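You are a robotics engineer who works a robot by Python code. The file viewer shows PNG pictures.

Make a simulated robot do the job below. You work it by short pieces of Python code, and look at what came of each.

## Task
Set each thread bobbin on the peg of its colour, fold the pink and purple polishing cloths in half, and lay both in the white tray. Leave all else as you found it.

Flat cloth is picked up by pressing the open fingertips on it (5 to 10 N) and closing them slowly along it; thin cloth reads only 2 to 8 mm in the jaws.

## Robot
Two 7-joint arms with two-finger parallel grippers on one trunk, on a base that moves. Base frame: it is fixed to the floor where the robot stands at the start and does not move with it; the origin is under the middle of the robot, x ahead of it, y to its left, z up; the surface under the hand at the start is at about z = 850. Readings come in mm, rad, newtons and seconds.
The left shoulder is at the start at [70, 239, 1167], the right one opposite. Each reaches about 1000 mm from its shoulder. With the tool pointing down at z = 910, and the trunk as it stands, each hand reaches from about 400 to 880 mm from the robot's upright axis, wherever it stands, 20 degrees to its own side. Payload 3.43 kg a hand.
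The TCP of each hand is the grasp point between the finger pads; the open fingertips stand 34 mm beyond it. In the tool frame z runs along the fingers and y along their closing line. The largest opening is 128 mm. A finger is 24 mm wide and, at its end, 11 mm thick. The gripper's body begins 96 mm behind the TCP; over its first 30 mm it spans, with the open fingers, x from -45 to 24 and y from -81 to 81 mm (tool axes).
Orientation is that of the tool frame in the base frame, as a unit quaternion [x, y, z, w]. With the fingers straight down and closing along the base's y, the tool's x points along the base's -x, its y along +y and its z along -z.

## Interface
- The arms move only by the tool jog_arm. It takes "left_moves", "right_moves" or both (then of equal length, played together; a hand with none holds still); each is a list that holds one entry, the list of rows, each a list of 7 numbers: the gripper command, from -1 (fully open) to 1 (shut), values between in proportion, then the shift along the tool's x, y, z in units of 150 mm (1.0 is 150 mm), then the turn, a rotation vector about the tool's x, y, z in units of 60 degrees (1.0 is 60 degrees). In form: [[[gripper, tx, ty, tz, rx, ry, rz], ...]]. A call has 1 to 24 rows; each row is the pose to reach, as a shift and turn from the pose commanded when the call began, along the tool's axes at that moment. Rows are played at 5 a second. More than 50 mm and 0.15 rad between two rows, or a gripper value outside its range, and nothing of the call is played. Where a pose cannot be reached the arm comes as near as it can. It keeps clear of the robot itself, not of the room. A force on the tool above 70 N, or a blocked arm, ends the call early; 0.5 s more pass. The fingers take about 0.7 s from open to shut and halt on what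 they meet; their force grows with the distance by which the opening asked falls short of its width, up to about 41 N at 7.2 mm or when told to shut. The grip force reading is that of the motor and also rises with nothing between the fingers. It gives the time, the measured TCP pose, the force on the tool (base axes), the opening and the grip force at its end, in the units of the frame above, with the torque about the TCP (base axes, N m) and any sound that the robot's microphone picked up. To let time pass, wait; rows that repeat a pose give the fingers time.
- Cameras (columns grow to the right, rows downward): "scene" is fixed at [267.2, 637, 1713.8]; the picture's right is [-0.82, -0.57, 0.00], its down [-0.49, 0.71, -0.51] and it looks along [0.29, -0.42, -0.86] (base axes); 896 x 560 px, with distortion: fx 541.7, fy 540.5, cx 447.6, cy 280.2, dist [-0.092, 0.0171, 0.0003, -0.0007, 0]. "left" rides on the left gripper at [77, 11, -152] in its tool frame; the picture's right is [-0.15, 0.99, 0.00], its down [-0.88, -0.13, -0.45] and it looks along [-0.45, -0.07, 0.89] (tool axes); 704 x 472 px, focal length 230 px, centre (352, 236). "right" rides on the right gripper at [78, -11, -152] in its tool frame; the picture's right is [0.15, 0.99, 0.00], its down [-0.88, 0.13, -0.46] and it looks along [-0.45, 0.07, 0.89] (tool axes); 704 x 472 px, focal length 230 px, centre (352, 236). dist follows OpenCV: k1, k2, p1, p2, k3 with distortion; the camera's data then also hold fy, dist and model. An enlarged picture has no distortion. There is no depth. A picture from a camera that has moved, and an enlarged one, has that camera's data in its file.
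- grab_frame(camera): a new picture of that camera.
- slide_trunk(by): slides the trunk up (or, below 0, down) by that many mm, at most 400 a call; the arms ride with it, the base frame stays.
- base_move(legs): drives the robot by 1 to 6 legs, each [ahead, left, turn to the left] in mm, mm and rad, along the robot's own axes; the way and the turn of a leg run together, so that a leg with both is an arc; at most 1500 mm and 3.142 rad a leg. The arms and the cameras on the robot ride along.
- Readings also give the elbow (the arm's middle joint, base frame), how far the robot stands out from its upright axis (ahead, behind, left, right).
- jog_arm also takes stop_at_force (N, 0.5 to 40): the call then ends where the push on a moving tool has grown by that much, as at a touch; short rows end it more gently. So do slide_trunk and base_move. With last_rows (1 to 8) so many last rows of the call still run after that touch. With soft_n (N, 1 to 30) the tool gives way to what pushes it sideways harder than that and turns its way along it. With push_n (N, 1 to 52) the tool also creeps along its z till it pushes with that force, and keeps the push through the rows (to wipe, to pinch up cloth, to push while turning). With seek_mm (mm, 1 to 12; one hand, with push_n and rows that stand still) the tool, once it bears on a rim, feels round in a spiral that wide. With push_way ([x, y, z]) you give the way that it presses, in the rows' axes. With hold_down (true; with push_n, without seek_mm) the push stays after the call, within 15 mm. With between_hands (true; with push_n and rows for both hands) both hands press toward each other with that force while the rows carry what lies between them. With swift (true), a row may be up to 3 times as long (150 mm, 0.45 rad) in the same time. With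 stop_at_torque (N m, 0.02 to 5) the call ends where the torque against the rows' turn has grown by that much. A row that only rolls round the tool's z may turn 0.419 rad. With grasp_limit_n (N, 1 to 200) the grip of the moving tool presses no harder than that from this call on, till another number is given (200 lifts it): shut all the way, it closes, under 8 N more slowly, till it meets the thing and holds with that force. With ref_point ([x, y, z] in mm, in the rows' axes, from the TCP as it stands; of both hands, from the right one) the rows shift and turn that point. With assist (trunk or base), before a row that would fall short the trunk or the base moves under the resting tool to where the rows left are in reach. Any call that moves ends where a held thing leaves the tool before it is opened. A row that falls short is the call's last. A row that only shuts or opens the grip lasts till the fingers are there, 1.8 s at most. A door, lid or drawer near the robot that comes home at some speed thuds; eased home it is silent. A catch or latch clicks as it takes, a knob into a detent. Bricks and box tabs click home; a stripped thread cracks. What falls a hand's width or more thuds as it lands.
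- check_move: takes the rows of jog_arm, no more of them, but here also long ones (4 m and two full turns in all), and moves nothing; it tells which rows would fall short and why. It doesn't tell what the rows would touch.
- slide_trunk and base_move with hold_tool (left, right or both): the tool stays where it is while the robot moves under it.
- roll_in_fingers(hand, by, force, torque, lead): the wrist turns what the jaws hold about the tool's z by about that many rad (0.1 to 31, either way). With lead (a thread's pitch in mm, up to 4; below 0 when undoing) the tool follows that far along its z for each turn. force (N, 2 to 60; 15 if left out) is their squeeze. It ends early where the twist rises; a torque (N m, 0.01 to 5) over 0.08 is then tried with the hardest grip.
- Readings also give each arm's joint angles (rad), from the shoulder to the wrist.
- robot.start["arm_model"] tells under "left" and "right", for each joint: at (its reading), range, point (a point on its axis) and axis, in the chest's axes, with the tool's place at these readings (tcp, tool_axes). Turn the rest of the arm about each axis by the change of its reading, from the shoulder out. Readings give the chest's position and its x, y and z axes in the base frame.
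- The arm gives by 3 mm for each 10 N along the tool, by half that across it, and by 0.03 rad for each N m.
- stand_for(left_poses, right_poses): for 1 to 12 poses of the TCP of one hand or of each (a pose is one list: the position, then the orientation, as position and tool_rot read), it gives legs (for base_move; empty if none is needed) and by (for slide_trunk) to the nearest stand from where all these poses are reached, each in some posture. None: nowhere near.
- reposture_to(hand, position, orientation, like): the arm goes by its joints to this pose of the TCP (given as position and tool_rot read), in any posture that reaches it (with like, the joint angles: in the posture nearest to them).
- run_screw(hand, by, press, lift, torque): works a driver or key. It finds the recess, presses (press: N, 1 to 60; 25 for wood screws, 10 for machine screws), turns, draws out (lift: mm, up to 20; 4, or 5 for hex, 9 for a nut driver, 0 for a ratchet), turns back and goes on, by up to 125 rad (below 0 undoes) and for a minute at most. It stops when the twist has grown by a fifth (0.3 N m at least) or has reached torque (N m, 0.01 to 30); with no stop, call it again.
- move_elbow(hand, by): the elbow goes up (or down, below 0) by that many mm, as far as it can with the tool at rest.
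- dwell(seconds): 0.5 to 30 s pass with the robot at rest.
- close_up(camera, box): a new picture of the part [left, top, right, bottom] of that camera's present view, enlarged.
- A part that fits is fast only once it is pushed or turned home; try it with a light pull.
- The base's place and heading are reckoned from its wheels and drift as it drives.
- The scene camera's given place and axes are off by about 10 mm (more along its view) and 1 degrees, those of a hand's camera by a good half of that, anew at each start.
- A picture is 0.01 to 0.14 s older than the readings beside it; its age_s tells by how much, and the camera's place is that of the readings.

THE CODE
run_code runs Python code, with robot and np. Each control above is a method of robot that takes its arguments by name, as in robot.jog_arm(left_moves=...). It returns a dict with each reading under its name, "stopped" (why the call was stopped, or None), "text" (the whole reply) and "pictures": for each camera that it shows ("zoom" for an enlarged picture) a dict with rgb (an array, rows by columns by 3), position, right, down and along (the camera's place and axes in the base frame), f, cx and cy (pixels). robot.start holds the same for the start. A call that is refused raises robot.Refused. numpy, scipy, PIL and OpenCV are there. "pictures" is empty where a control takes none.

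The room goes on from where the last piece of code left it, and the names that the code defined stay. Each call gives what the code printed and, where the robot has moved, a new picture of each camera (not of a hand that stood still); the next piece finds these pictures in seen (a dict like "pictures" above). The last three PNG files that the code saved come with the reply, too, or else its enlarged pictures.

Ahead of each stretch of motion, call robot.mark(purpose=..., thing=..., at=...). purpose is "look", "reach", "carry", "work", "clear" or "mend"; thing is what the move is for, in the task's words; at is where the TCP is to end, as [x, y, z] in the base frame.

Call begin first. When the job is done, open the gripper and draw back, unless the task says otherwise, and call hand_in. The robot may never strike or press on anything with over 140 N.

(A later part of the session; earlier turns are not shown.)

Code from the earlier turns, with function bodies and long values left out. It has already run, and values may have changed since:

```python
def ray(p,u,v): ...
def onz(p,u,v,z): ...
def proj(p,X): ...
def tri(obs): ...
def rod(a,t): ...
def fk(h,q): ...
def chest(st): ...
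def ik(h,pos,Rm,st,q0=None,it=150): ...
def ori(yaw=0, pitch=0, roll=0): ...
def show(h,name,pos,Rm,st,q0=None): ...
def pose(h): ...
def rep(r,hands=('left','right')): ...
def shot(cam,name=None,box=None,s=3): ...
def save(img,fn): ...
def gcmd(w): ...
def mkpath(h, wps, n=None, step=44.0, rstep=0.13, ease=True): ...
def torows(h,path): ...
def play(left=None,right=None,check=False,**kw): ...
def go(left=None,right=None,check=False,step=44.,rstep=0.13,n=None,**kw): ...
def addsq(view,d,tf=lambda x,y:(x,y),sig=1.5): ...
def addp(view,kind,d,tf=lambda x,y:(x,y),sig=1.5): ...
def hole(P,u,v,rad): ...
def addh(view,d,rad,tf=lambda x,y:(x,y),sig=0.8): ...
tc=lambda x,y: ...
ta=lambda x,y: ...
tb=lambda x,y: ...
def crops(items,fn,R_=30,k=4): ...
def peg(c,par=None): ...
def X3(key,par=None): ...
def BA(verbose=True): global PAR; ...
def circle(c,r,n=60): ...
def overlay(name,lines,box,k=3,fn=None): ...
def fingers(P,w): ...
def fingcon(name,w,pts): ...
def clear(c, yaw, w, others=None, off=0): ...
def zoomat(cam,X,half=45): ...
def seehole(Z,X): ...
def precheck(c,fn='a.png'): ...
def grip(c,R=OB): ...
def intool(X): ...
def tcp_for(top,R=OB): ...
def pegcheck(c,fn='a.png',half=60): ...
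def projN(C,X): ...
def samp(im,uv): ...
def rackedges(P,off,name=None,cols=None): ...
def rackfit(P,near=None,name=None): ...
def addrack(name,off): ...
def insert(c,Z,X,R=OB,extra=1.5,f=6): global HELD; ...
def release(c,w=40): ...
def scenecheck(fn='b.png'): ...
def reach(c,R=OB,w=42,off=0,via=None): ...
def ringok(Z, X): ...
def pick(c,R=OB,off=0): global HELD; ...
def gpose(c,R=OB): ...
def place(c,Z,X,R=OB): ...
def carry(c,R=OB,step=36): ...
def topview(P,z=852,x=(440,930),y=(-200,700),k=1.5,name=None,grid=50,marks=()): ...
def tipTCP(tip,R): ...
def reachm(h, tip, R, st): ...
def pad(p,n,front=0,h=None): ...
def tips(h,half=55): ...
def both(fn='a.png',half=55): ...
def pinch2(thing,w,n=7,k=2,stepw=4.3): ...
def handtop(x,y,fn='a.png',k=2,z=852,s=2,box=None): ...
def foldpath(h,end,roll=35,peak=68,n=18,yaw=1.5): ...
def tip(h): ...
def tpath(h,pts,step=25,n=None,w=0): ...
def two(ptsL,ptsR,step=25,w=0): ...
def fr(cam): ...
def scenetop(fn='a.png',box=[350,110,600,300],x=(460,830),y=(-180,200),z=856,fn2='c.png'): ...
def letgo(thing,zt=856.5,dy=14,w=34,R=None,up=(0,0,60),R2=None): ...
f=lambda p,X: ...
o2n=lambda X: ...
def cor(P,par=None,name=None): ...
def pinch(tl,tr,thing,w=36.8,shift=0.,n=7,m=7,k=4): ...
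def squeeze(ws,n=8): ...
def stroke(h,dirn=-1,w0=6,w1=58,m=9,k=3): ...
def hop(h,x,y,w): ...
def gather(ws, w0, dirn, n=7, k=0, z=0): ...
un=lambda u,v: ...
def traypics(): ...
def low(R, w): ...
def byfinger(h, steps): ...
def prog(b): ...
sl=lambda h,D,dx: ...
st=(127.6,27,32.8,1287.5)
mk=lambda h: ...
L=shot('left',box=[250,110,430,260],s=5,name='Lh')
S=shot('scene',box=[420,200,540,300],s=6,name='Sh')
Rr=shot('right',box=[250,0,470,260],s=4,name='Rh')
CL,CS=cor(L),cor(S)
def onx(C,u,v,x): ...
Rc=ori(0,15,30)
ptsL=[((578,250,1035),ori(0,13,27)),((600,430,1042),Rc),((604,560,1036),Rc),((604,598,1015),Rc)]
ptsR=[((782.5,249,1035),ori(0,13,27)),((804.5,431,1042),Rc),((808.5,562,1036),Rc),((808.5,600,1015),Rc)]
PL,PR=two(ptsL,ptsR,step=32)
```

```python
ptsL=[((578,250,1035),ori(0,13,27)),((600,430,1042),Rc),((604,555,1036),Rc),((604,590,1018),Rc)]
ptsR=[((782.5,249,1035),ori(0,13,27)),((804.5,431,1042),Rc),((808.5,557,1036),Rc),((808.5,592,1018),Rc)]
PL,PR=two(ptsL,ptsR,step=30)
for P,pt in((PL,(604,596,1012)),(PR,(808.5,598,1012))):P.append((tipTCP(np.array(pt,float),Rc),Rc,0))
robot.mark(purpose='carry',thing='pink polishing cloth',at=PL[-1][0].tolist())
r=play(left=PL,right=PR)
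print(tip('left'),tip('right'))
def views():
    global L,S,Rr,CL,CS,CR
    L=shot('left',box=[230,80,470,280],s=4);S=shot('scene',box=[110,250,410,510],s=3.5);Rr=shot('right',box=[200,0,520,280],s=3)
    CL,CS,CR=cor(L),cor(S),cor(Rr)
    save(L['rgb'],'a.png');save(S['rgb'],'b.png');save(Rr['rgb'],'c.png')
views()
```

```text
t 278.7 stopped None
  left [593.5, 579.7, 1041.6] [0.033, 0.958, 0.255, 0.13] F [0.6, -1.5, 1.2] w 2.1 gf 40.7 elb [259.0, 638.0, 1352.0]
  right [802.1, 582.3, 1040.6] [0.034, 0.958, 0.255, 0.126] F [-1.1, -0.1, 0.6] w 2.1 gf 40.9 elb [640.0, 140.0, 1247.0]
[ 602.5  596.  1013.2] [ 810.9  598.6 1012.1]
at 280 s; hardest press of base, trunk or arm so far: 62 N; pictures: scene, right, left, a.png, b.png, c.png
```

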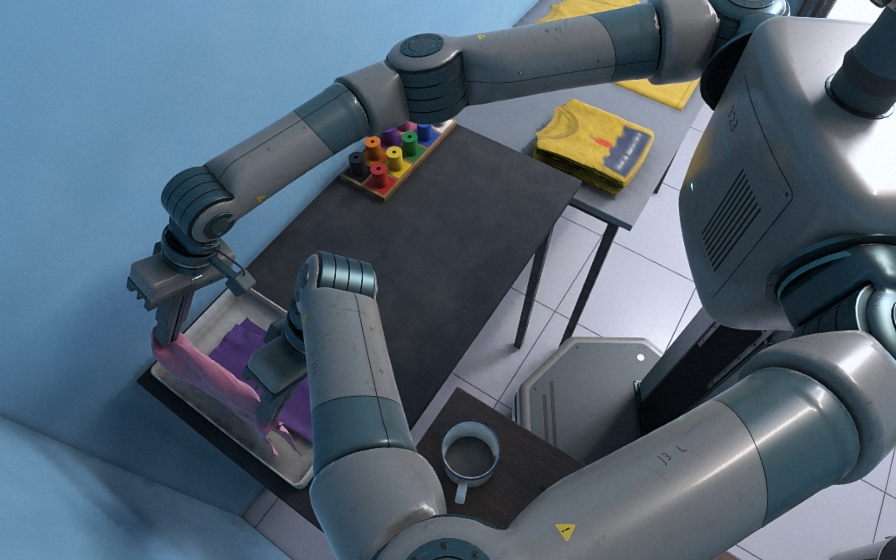

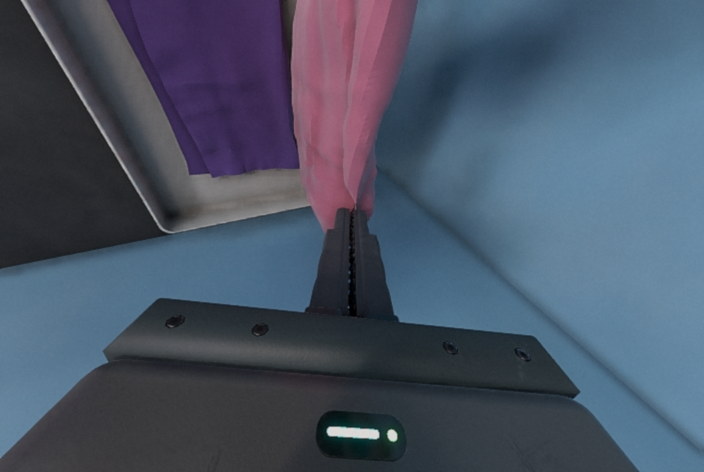

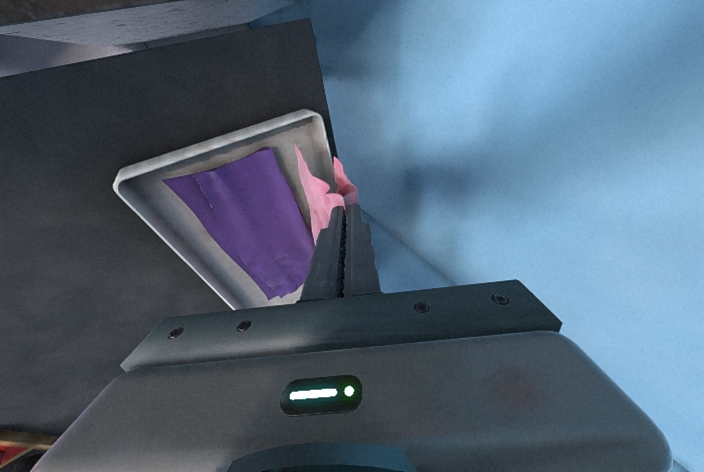

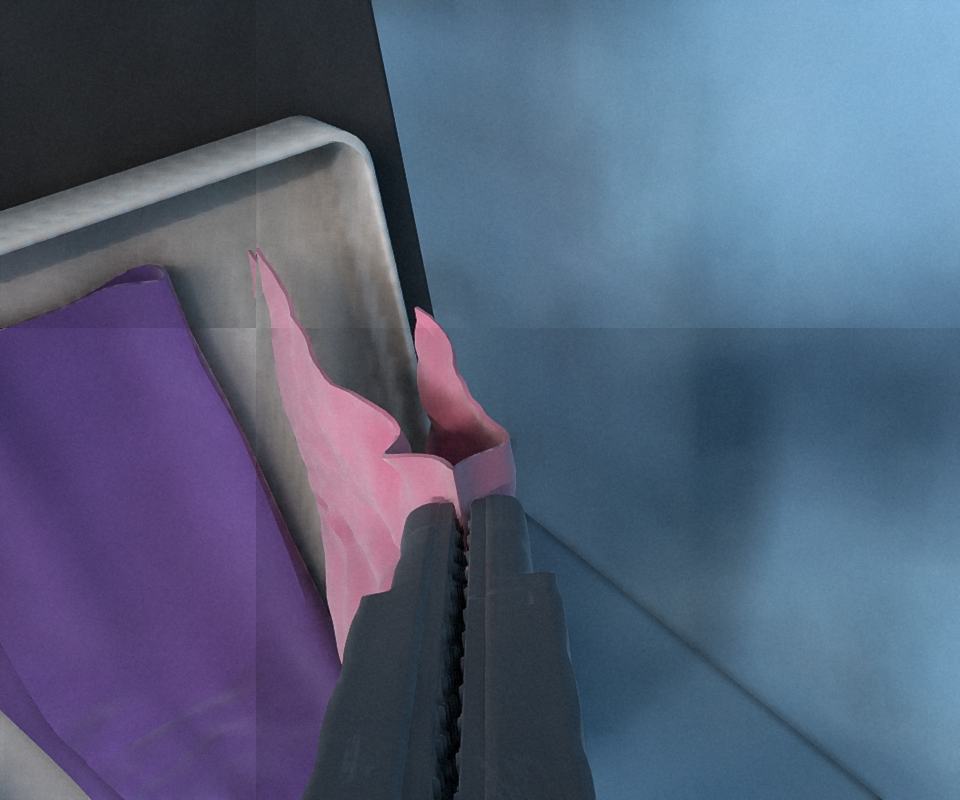

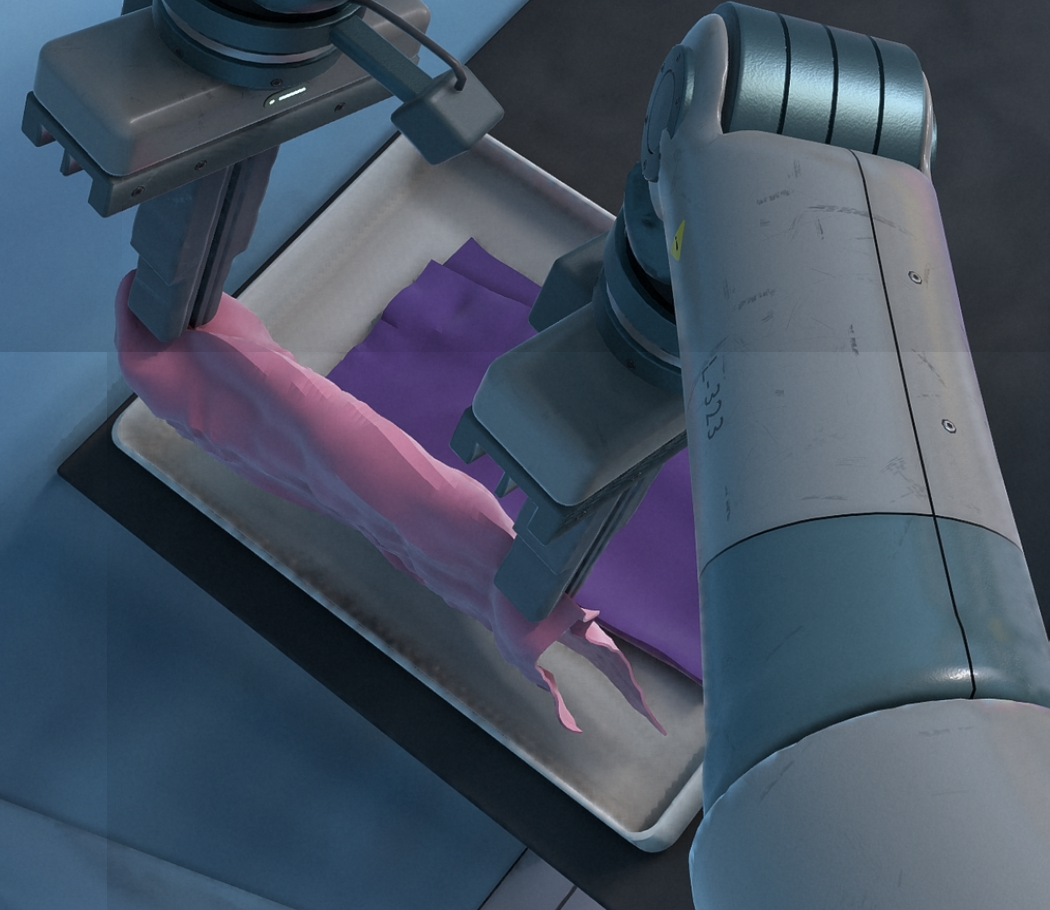

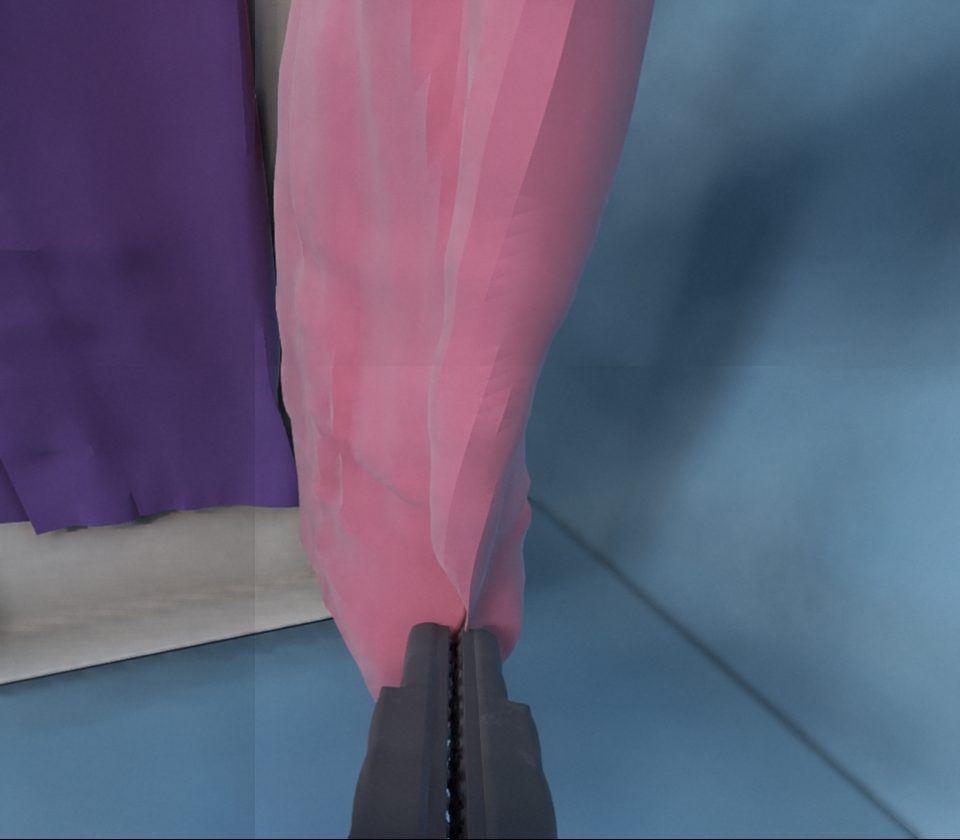

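```python
views()
print('bottom corner',tri([(CL,254,250),(CS,665,736)]))
print('top corner',tri([(CL,417,308),(CS,580,732)]))
for n,(u,v) in dict(ridge=(455,465),crease=(384,455),b1=(400,430),b2=(330,380),t1=(505,435),t2=(455,350)).items():print(n,onx(CL,u,v,577))
print('tray corners',[onz(CS,u,v,882) for u,v in((112,430),(655,838),(430,110))])
print('purple crease',onz(CL,165,268,858),onz(CL,330,610,858))
```

```text
bottom corner (array([572.1, 604.2, 877.1]), [0.5, 0.5])
top corner (array([577.4, 624.4, 943.2]), [0.3, 0.3])
ridge [ 577.   593.1 1017. ]
crease [ 577.   583.8 1003.2]
b1 [577.  591.1 996.7]
b2 [577.  589.3 963.8]
t1 [ 577.   606.6 1014.7]
t2 [577.  618.7 973.4]
tray corners [array([883. , 648.6, 882. ]), array([544.7, 637.8, 882. ]), array([888.7, 438.7, 882. ])]
purple crease [575.5 580.5 858. ] [729.  595.4 858. ]
at 280 s; hardest press of base, trunk or arm so far: 62 N; pictures: a.png, b.png, c.png
```

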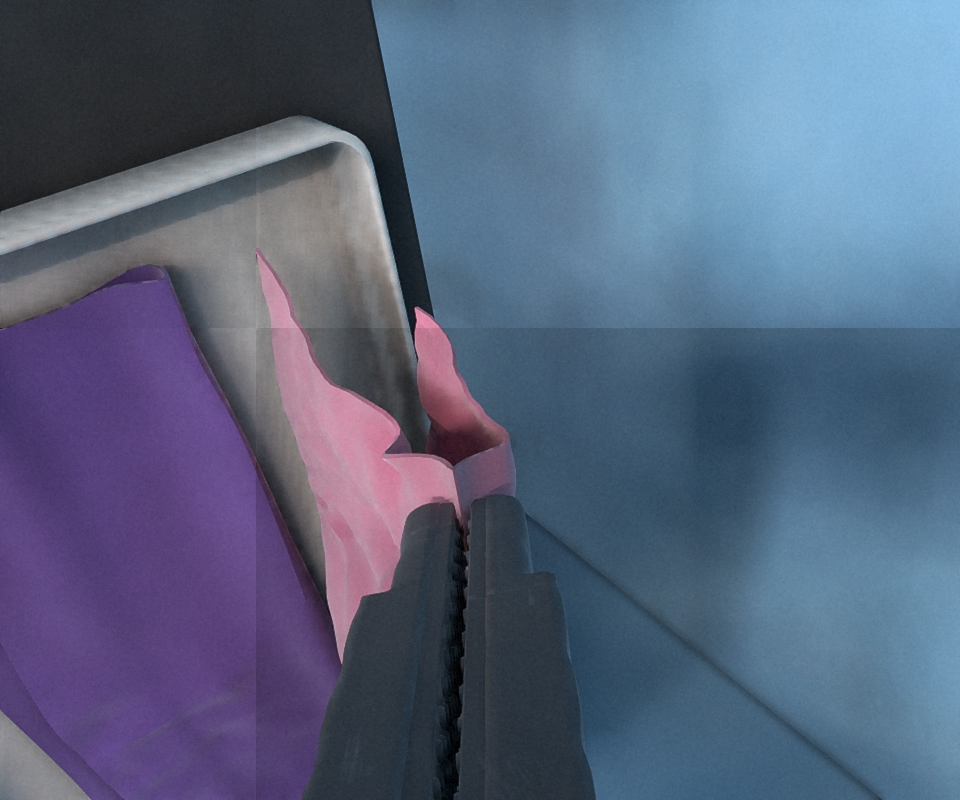

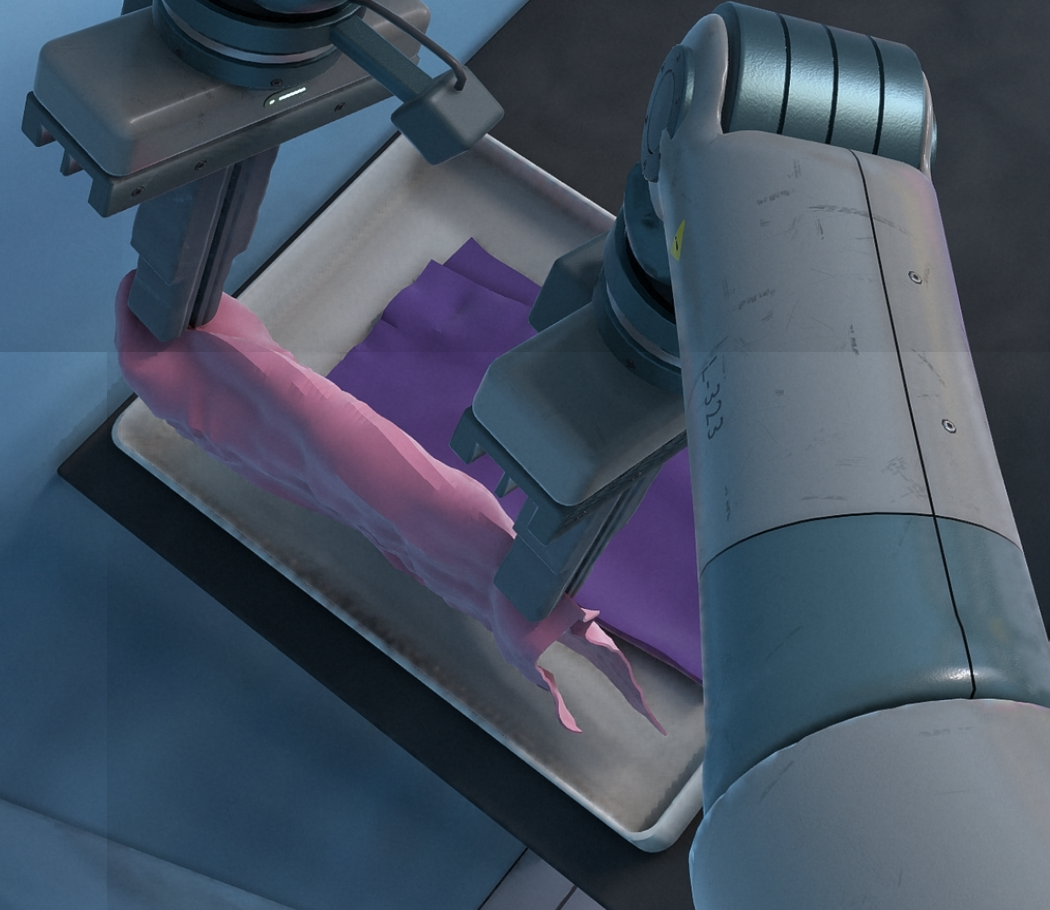

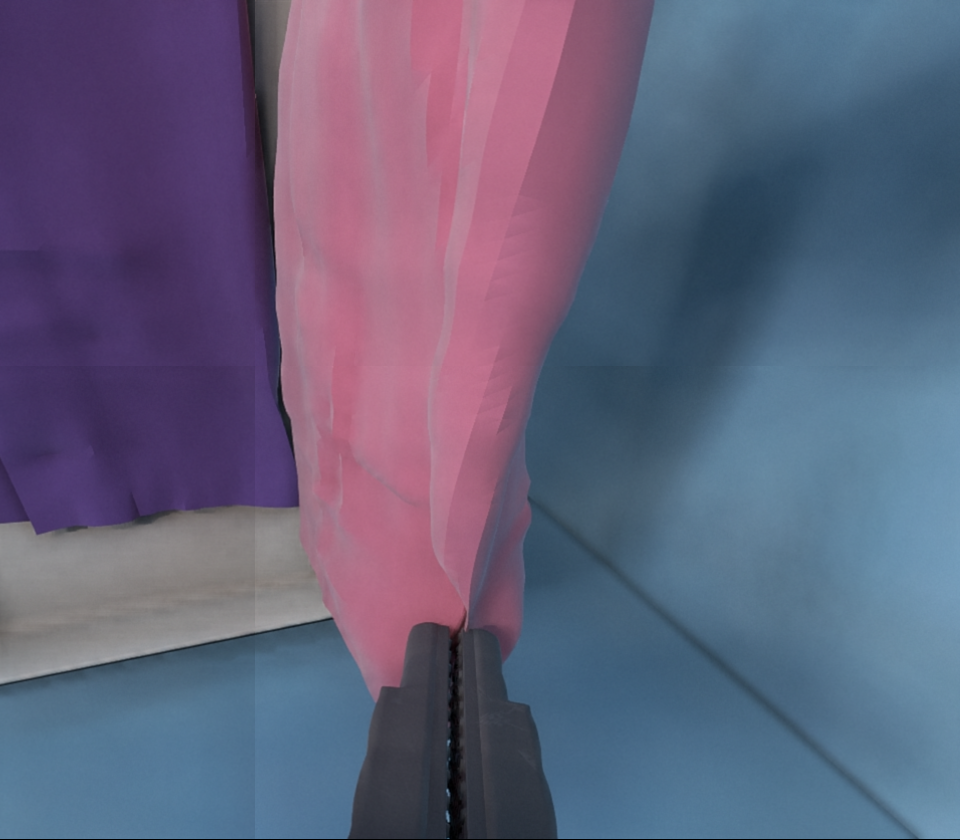

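```python
def lay(pts,dx=203.5,dy=3,x=604.5,step=9,w=0,check=False):
    pl=[((x,y,z),ori(0,pi,ro)) for y,z,pi,ro in pts];pr=[((x+dx,y+dy,z),ori(0,pi,ro)) for y,z,pi,ro in pts]
    PL,PR=two(pl,pr,step=step,w=w)
    if check:return play(left=PL,right=PR,check=True)
    robot.mark(purpose='carry',thing='pink polishing cloth',at=PL[-1][0].tolist())
    r=play(left=PL,right=PR);print(len(PL),tip('left'),tip('right'));return r
pts=[(600,996,15,30),(590,982,15,29),(574,966,15,27),(563,953,15,25)]
lay(pts,check=True)
r=lay(pts)
views()
```

```text
every row is in reach
t 282.3 stopped None
  left [596.2, 549.1, 982.3] [0.026, 0.968, 0.216, 0.126] F [0.1, -0.9, 1.2] w 2.1 gf 41.0 elb [276.0, 632.0, 1315.0]
  right [798.5, 551.7, 982.7] [0.029, 0.967, 0.216, 0.128] F [-0.8, -0.3, 0.3] w 2.1 gf 41.1 elb [648.0, 124.0, 1222.0]
10 [604.9 563.1 952.6] [807.4 565.7 953. ]
at 282 s; hardest press of base, trunk or arm so far: 62 N; pictures: scene, right, left, a.png, b.png, c.png
```

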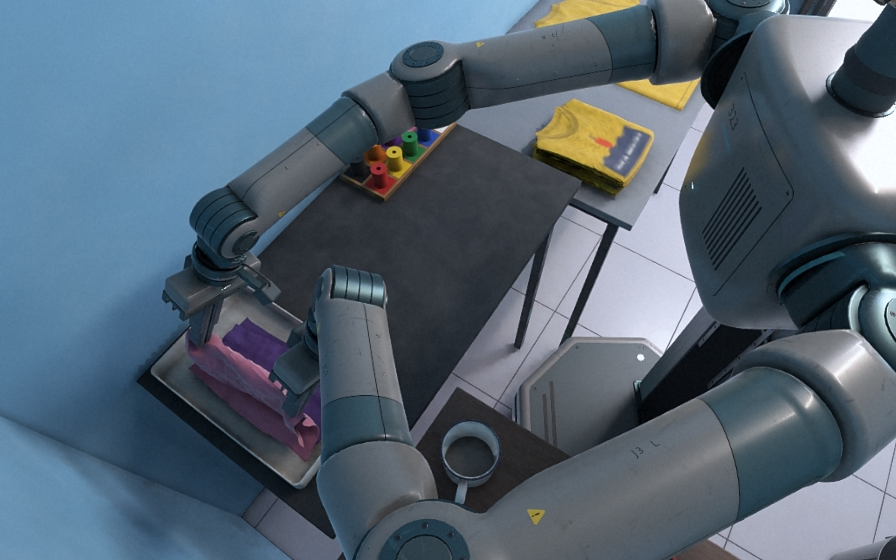

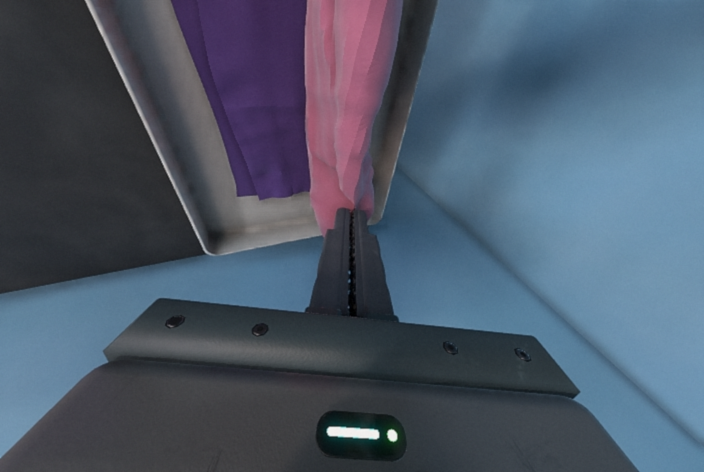

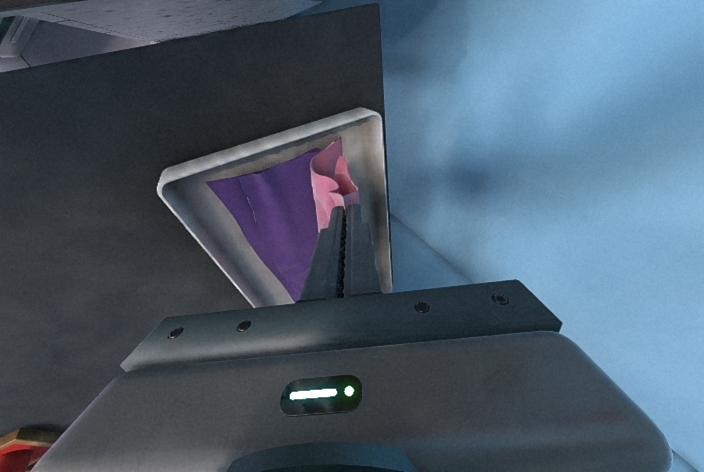

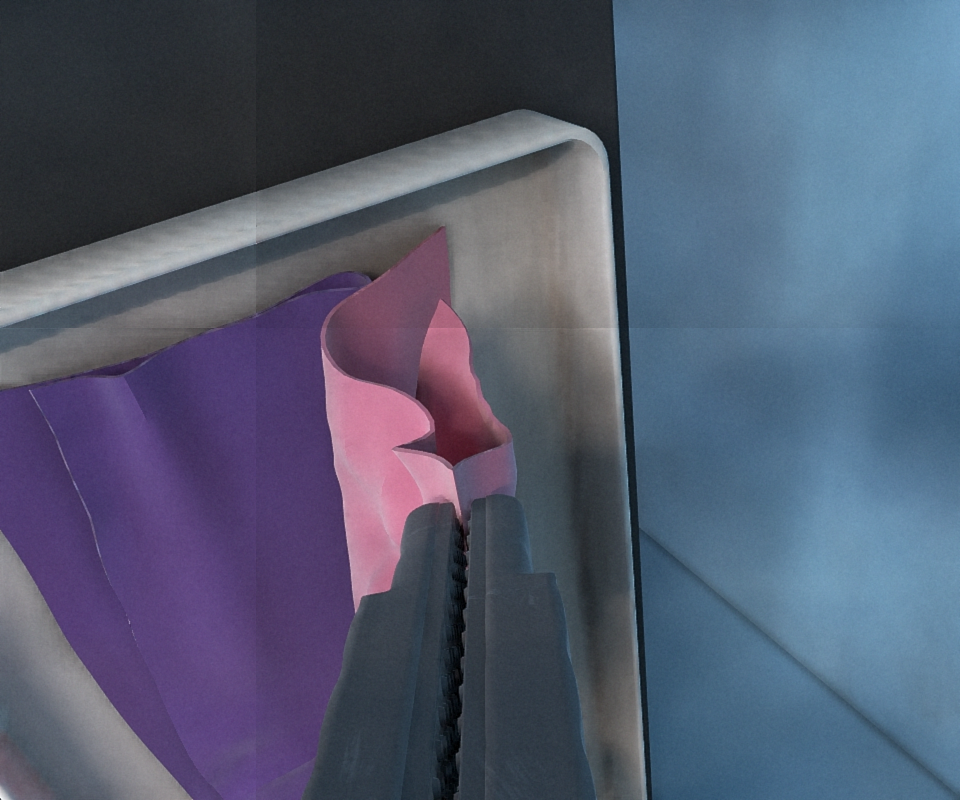

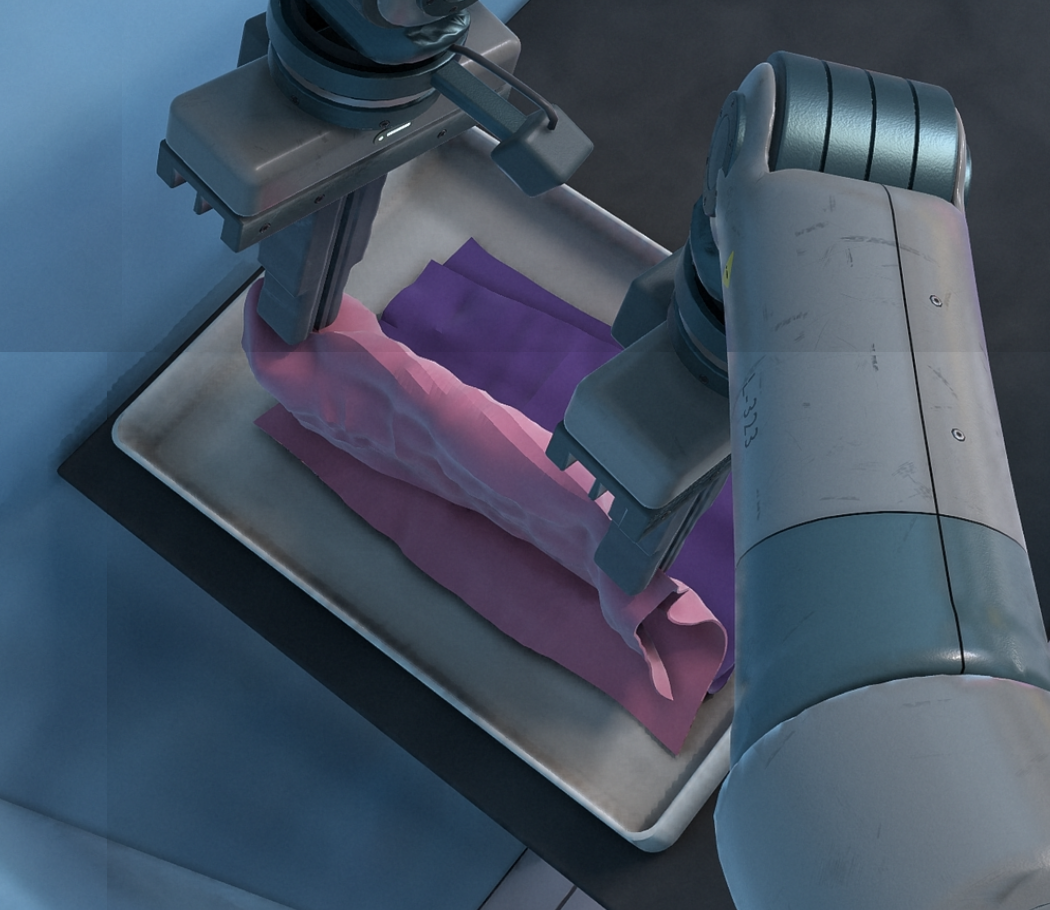

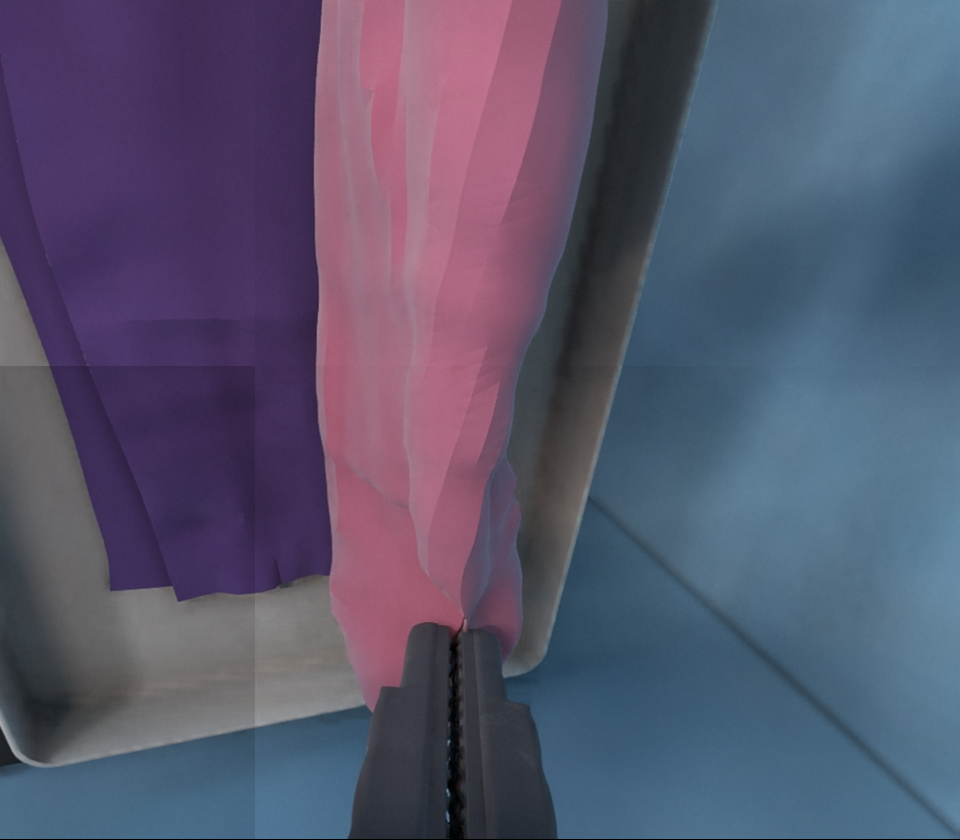

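```python
print('bottom corner',tri([(CL,444,227),(CS,679,754)]))
print('top corner',tri([(CL,442,299),(CS,671,699)]))
print('bottom edge',[onz(CS,u,v,855) for u,v in((255,422),(330,490),(400,548),(520,640),(600,690),(679,754))])
for n,(u,v) in dict(ridge=(455,465),crease=(393,449),b1=(433,420),b2=(380,385),b3=(322,345),b4=(372,283)).items():print(n,onx(CL,u,v,577))
for z in(875,885):print('top edge silhouette',z,[onz(CS,u,v,z) for u,v in((280,402),(330,440),(400,482),(480,515),(560,560),(630,645))])
```

```text
bottom corner (array([568.5, 605.9, 858.5]), [0.6, 0.6])
top corner (array([577.2, 591.3, 885.1]), [0.1, 0.1])
bottom edge [array([848. , 606.7, 855. ]), array([791.1, 609.8, 855. ]), array([742. , 610.6, 855. ]), array([664.1, 609.6, 855. ]), array([617.8, 605.3, 855. ]), array([569.2, 605.8, 855. ])]
ridge [577.  558.9 960.5]
crease [577.  551.3 946.7]
b1 [577.  562.9 941.5]
b2 [577.  559.8 918.7]
b3 [577.  556.2 888.3]
b4 [577.  581.  860.6]
top edge silhouette 875 [array([832.5, 593.5, 875. ]), array([797.9, 593.1, 875. ]), array([754.7, 588.8, 875. ]), array([712. , 578.9, 875. ]), array([666. , 573.3, 875. ]), array([612.5, 583.7, 875. ])]
top edge silhouette 885 [array([825.9, 593.9, 885. ]), array([791.6, 593.6, 885. ]), array([749. , 589.3, 885. ]), array([706.7, 579.5, 885. ]), array([661.3, 574. , 885. ]), array([608.5, 584.2, 885. ])]
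at 282 s; hardest press of base, trunk or arm so far: 62 N; pictures: none, as the robot has not moved
```

```python
pts=[(574,949,15,26),(584,941,15,27),(585,931,15,27),(579,921,15,26),(569,910,15,24)]
lay(pts,check=True,dx=204)
r=lay(pts,dx=204,step=8)
views()
```

```text
every row is in reach
t 284.6 stopped None
  left [595.3, 556.6, 940.1] [0.028, 0.969, 0.207, 0.128] F [-0.3, -1.1, 1.4] w 2.1 gf 40.8 elb [275.0, 633.0, 1290.0]
  right [799.6, 559.3, 939.9] [0.027, 0.97, 0.206, 0.129] F [-0.9, -0.3, -0.3] w 2.1 gf 41.0 elb [625.0, 146.0, 1201.0]
9 [604.1 570.  910.1] [808.5 572.6 909.9]
at 285 s; hardest press of base, trunk or arm so far: 62 N; pictures: scene, right, left, a.png, b.png, c.png
```

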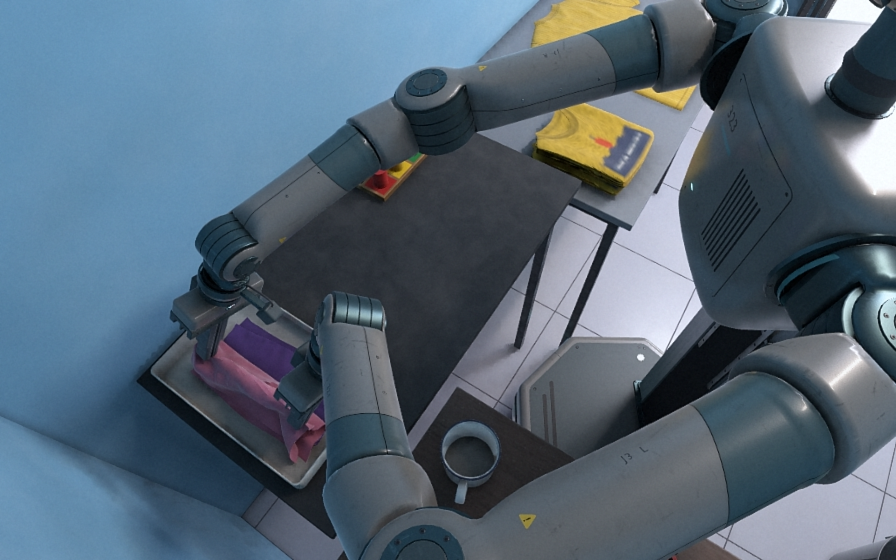

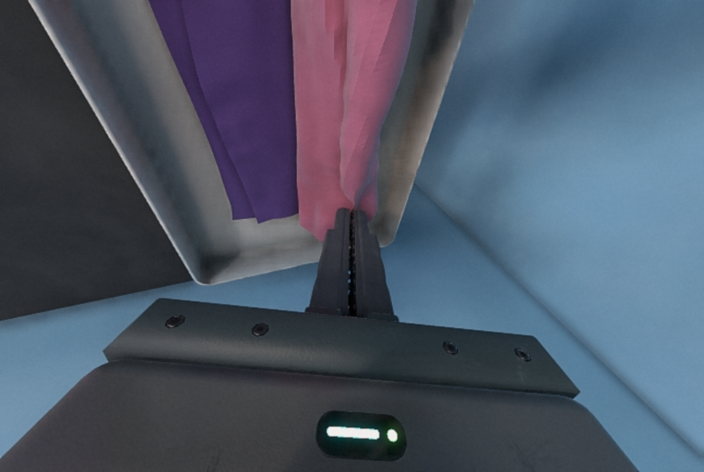

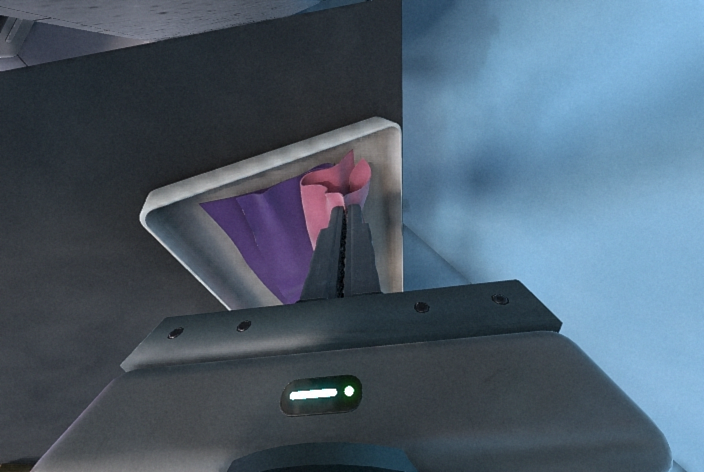

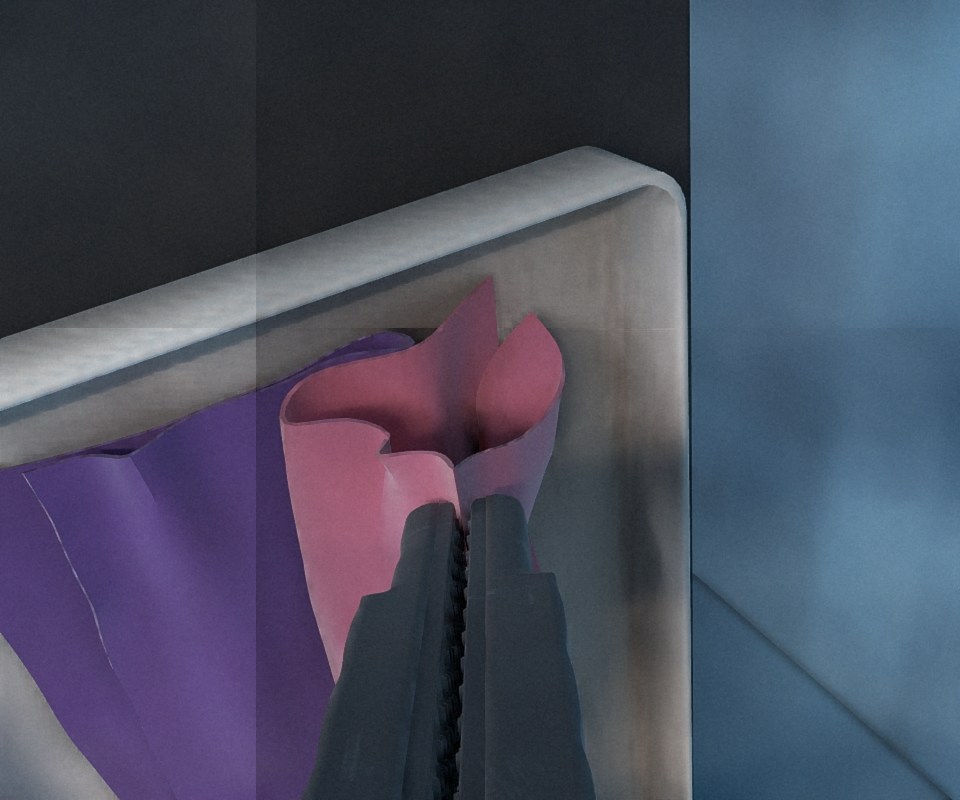

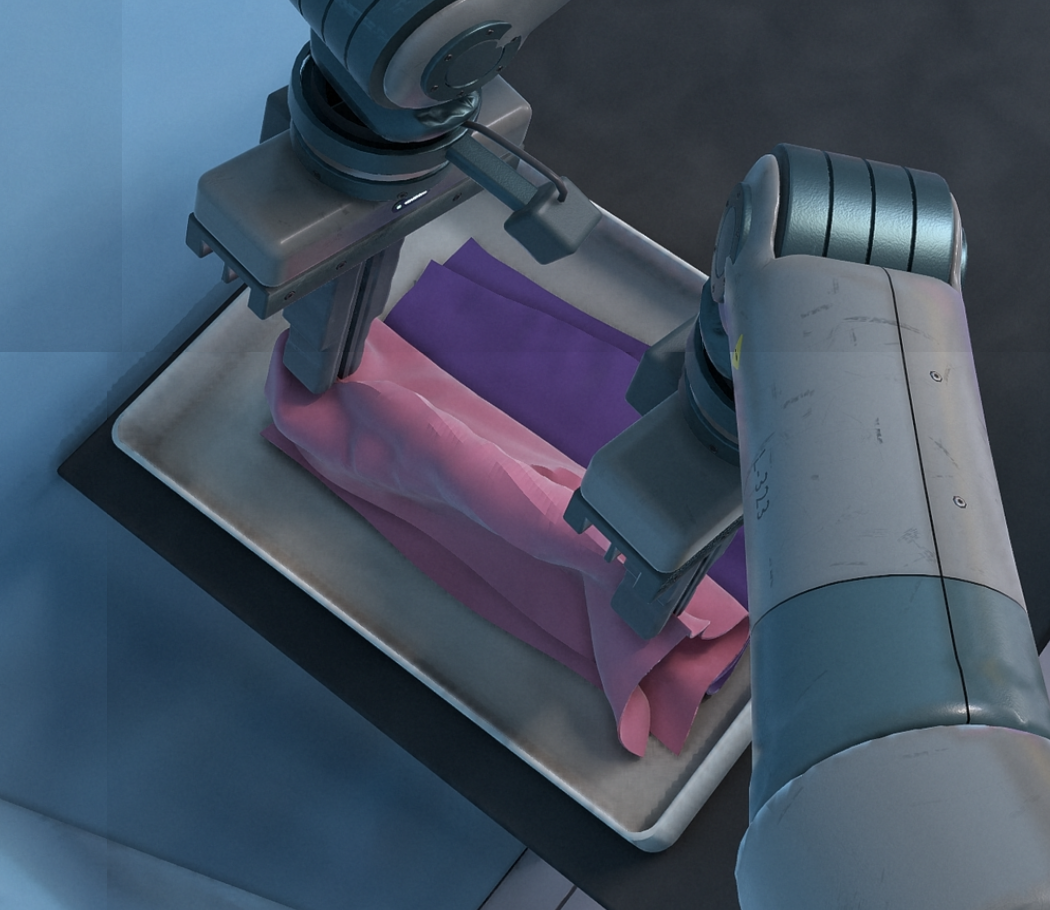

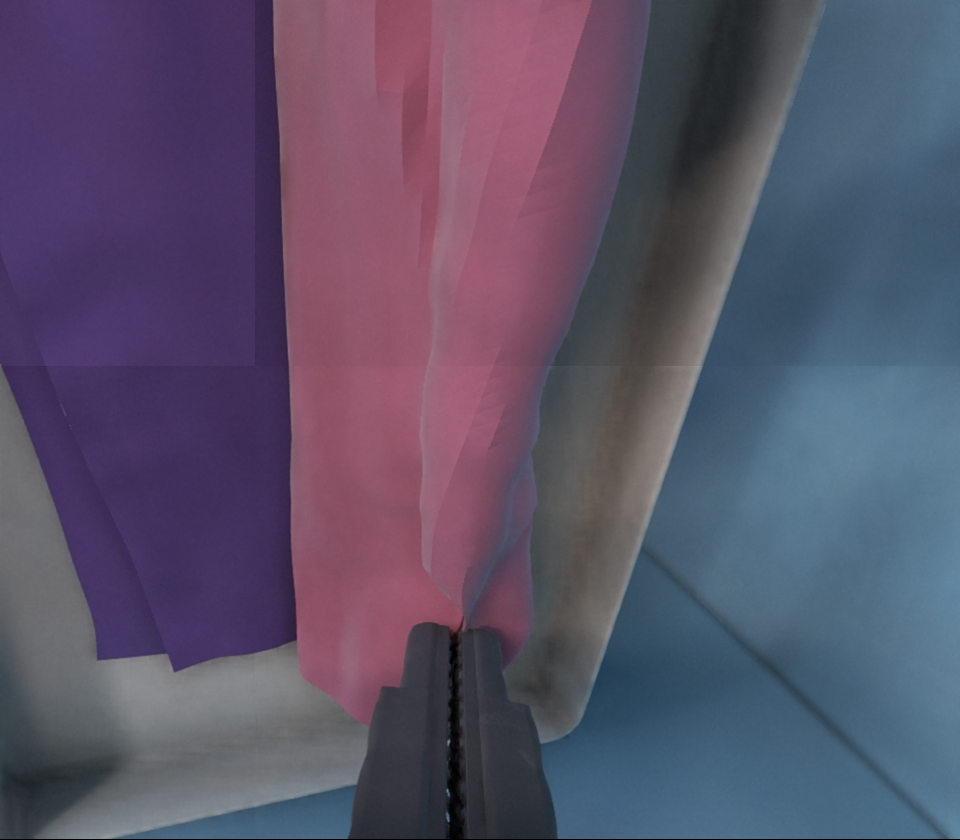

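```python
print('bottom corner',tri([(CL,492,277),(CS,679,754)]))
print('top corner',tri([(CL,533,312),(CS,641,757)]))
print('bottom edge',[onz(CS,u,v,855) for u,v in((262,433),(330,490),(400,548),(520,640),(600,690))])
print('top edge',[onz(CS,u,v,859) for u,v in((300,455),(350,495),(420,528),(480,580),(540,630),(595,665))])
for n,(u,v) in dict(ridge=(457,465),a=(383,455),b1=(385,433),b2=(281,418),b3=(330,367),b4=(415,345),t1=(525,433),t2=(565,375)).items():print(n,onx(CL,u,v,577))
Z=shot('scene',box=[170,320,340,480],s=6);save(Z['rgb'],'a.png')
```

```text
bottom corner (array([568.5, 605.8, 857.5]), [0.2, 0.2])
top corner (array([581.6, 616.4, 856.6]), [0.1, 0.1])
bottom edge [array([840.7, 608.7, 855. ]), array([791.1, 609.8, 855. ]), array([742. , 610.6, 855. ]), array([664.1, 609.6, 855. ]), array([617.8, 605.3, 855. ])]
top edge [array([814.1, 606. , 859. ]), array([778.9, 606.1, 859. ]), array([739.2, 598.6, 859. ]), array([697.6, 600.2, 859. ]), array([657.9, 601.2, 859. ]), array([625.9, 598.5, 859. ])]
ridge [577.  567.1 917.2]
a [577.  556.2 903.9]
b1 [577.  559.8 895.9]
b2 [577.  542.9 874. ]
b3 [577.  560.2 857.8]
b4 [577.  581.3 861.5]
t1 [577.  583.5 915.2]
t2 [577.  602.  899.3]
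at 285 s; hardest press of base, trunk or arm so far: 62 N; pictures: a.png
```

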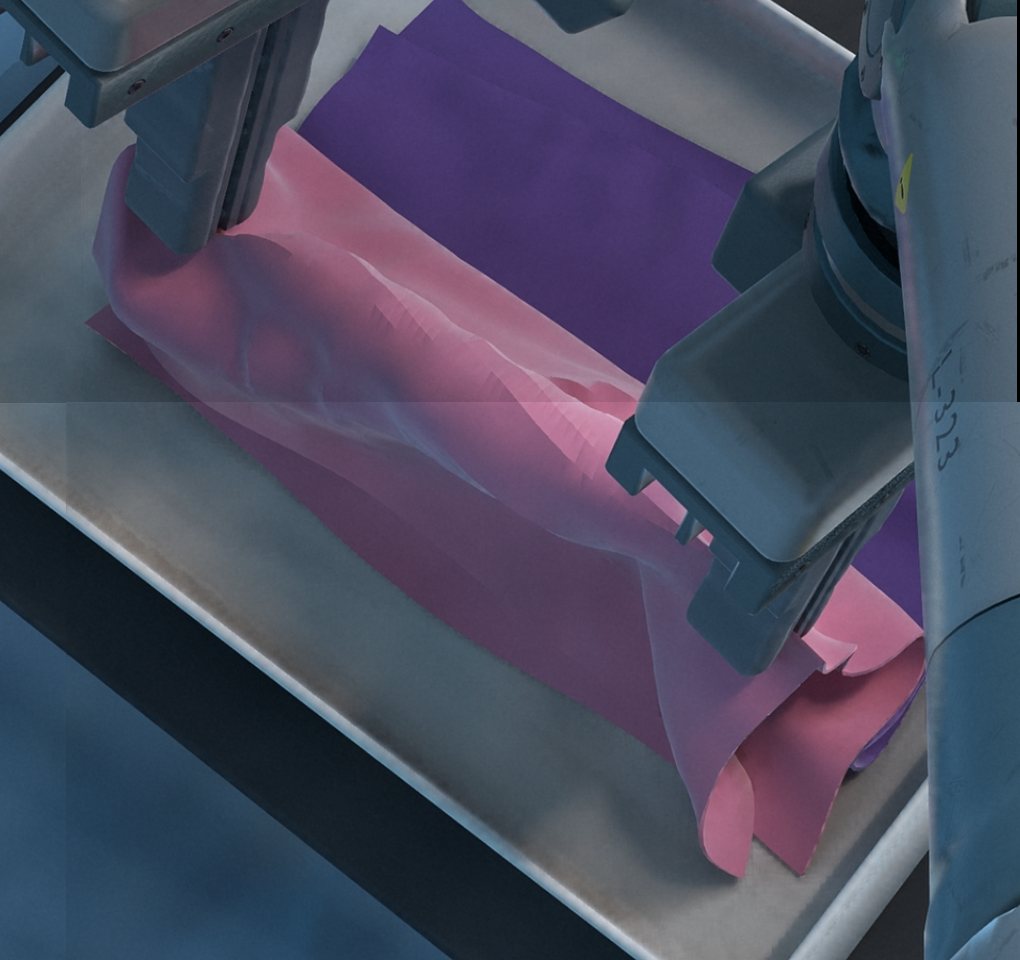

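```python
Z=shot('left',box=[290,140,390,215],s=9)
im=np.clip((Z['rgb']/255.)**0.6*255,0,255).astype(np.uint8);save(im,'a.png');CZ=cor(Z)
print([onz(CL,u,v,858) for u,v in((533,312),(500,345),(482,378),(477,410),(478,445))])
print([onz(CL,u,v,863) for u,v in((533,312),(500,345),(482,378),(477,410),(478,445))])
```

```text
[array([580.7, 615.7, 858. ]), array([586.4, 605.2, 858. ]), array([593.5, 598.8, 858. ]), array([602., 596., 858.]), array([612.4, 594.6, 858. ])]
[array([578.3, 613.3, 863. ]), array([583.8, 603.1, 863. ]), array([590.8, 596.8, 863. ]), array([599.1, 594.1, 863. ]), array([609.2, 592.7, 863. ])]
at 285 s; hardest press of base, trunk or arm so far: 62 N; pictures: a.png
```

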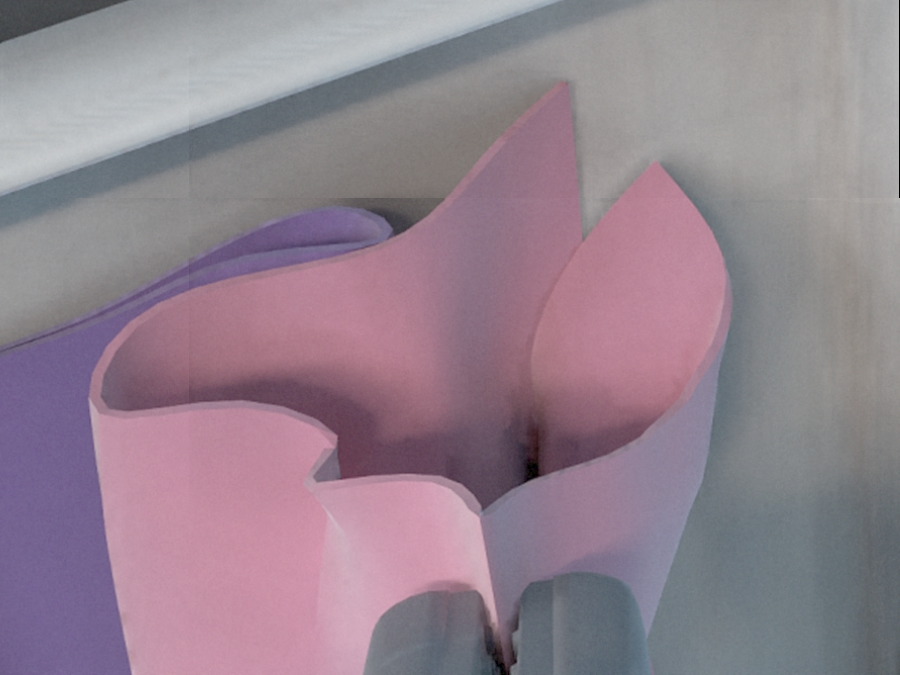

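```python
def lay(pts,dx=204,dy=3,x=604.5,step=9,w=0,check=False,purpose='carry'):
    pl=[((x,y,z),ori(0,pi,ro)) for y,z,pi,ro in pts];pr=[((x+dx,y+dy,z),ori(0,pi,ro)) for y,z,pi,ro in pts]
    PL,PR=two(pl,pr,step=step,w=w)
    if check:return play(left=PL,right=PR,check=True)
    robot.mark(purpose=purpose,thing='pink polishing cloth',at=PL[-1][0].tolist())
    r=play(left=PL,right=PR);print(len(PL),tip('left'),tip('right'));return r
pts=[(574,932,15,26),(581,955,15,29),(592,965,15,32),(600,966,15,33)]
lay(pts,check=True,dx=205.5,dy=2)
r=lay(pts,dx=205.5,dy=2,step=10,purpose='mend')
views()
```

```text
every row is in reach
t 286.8 stopped None
  left [595.6, 581.2, 993.8] [0.039, 0.95, 0.282, 0.125] F [0.4, -1.9, 0.8] w 2.1 gf 40.3 elb [277.0, 631.0, 1325.0]
  right [801.7, 584.2, 993.5] [0.038, 0.951, 0.281, 0.123] F [-0.3, -0.1, -0.3] w 2.1 gf 40.6 elb [640.0, 133.0, 1217.0]
8 [604.4 599.1 966.3] [810.4 602.1 965.9]
at 287 s; hardest press of base, trunk or arm so far: 62 N; pictures: scene, right, left, a.png, b.png, c.png
```

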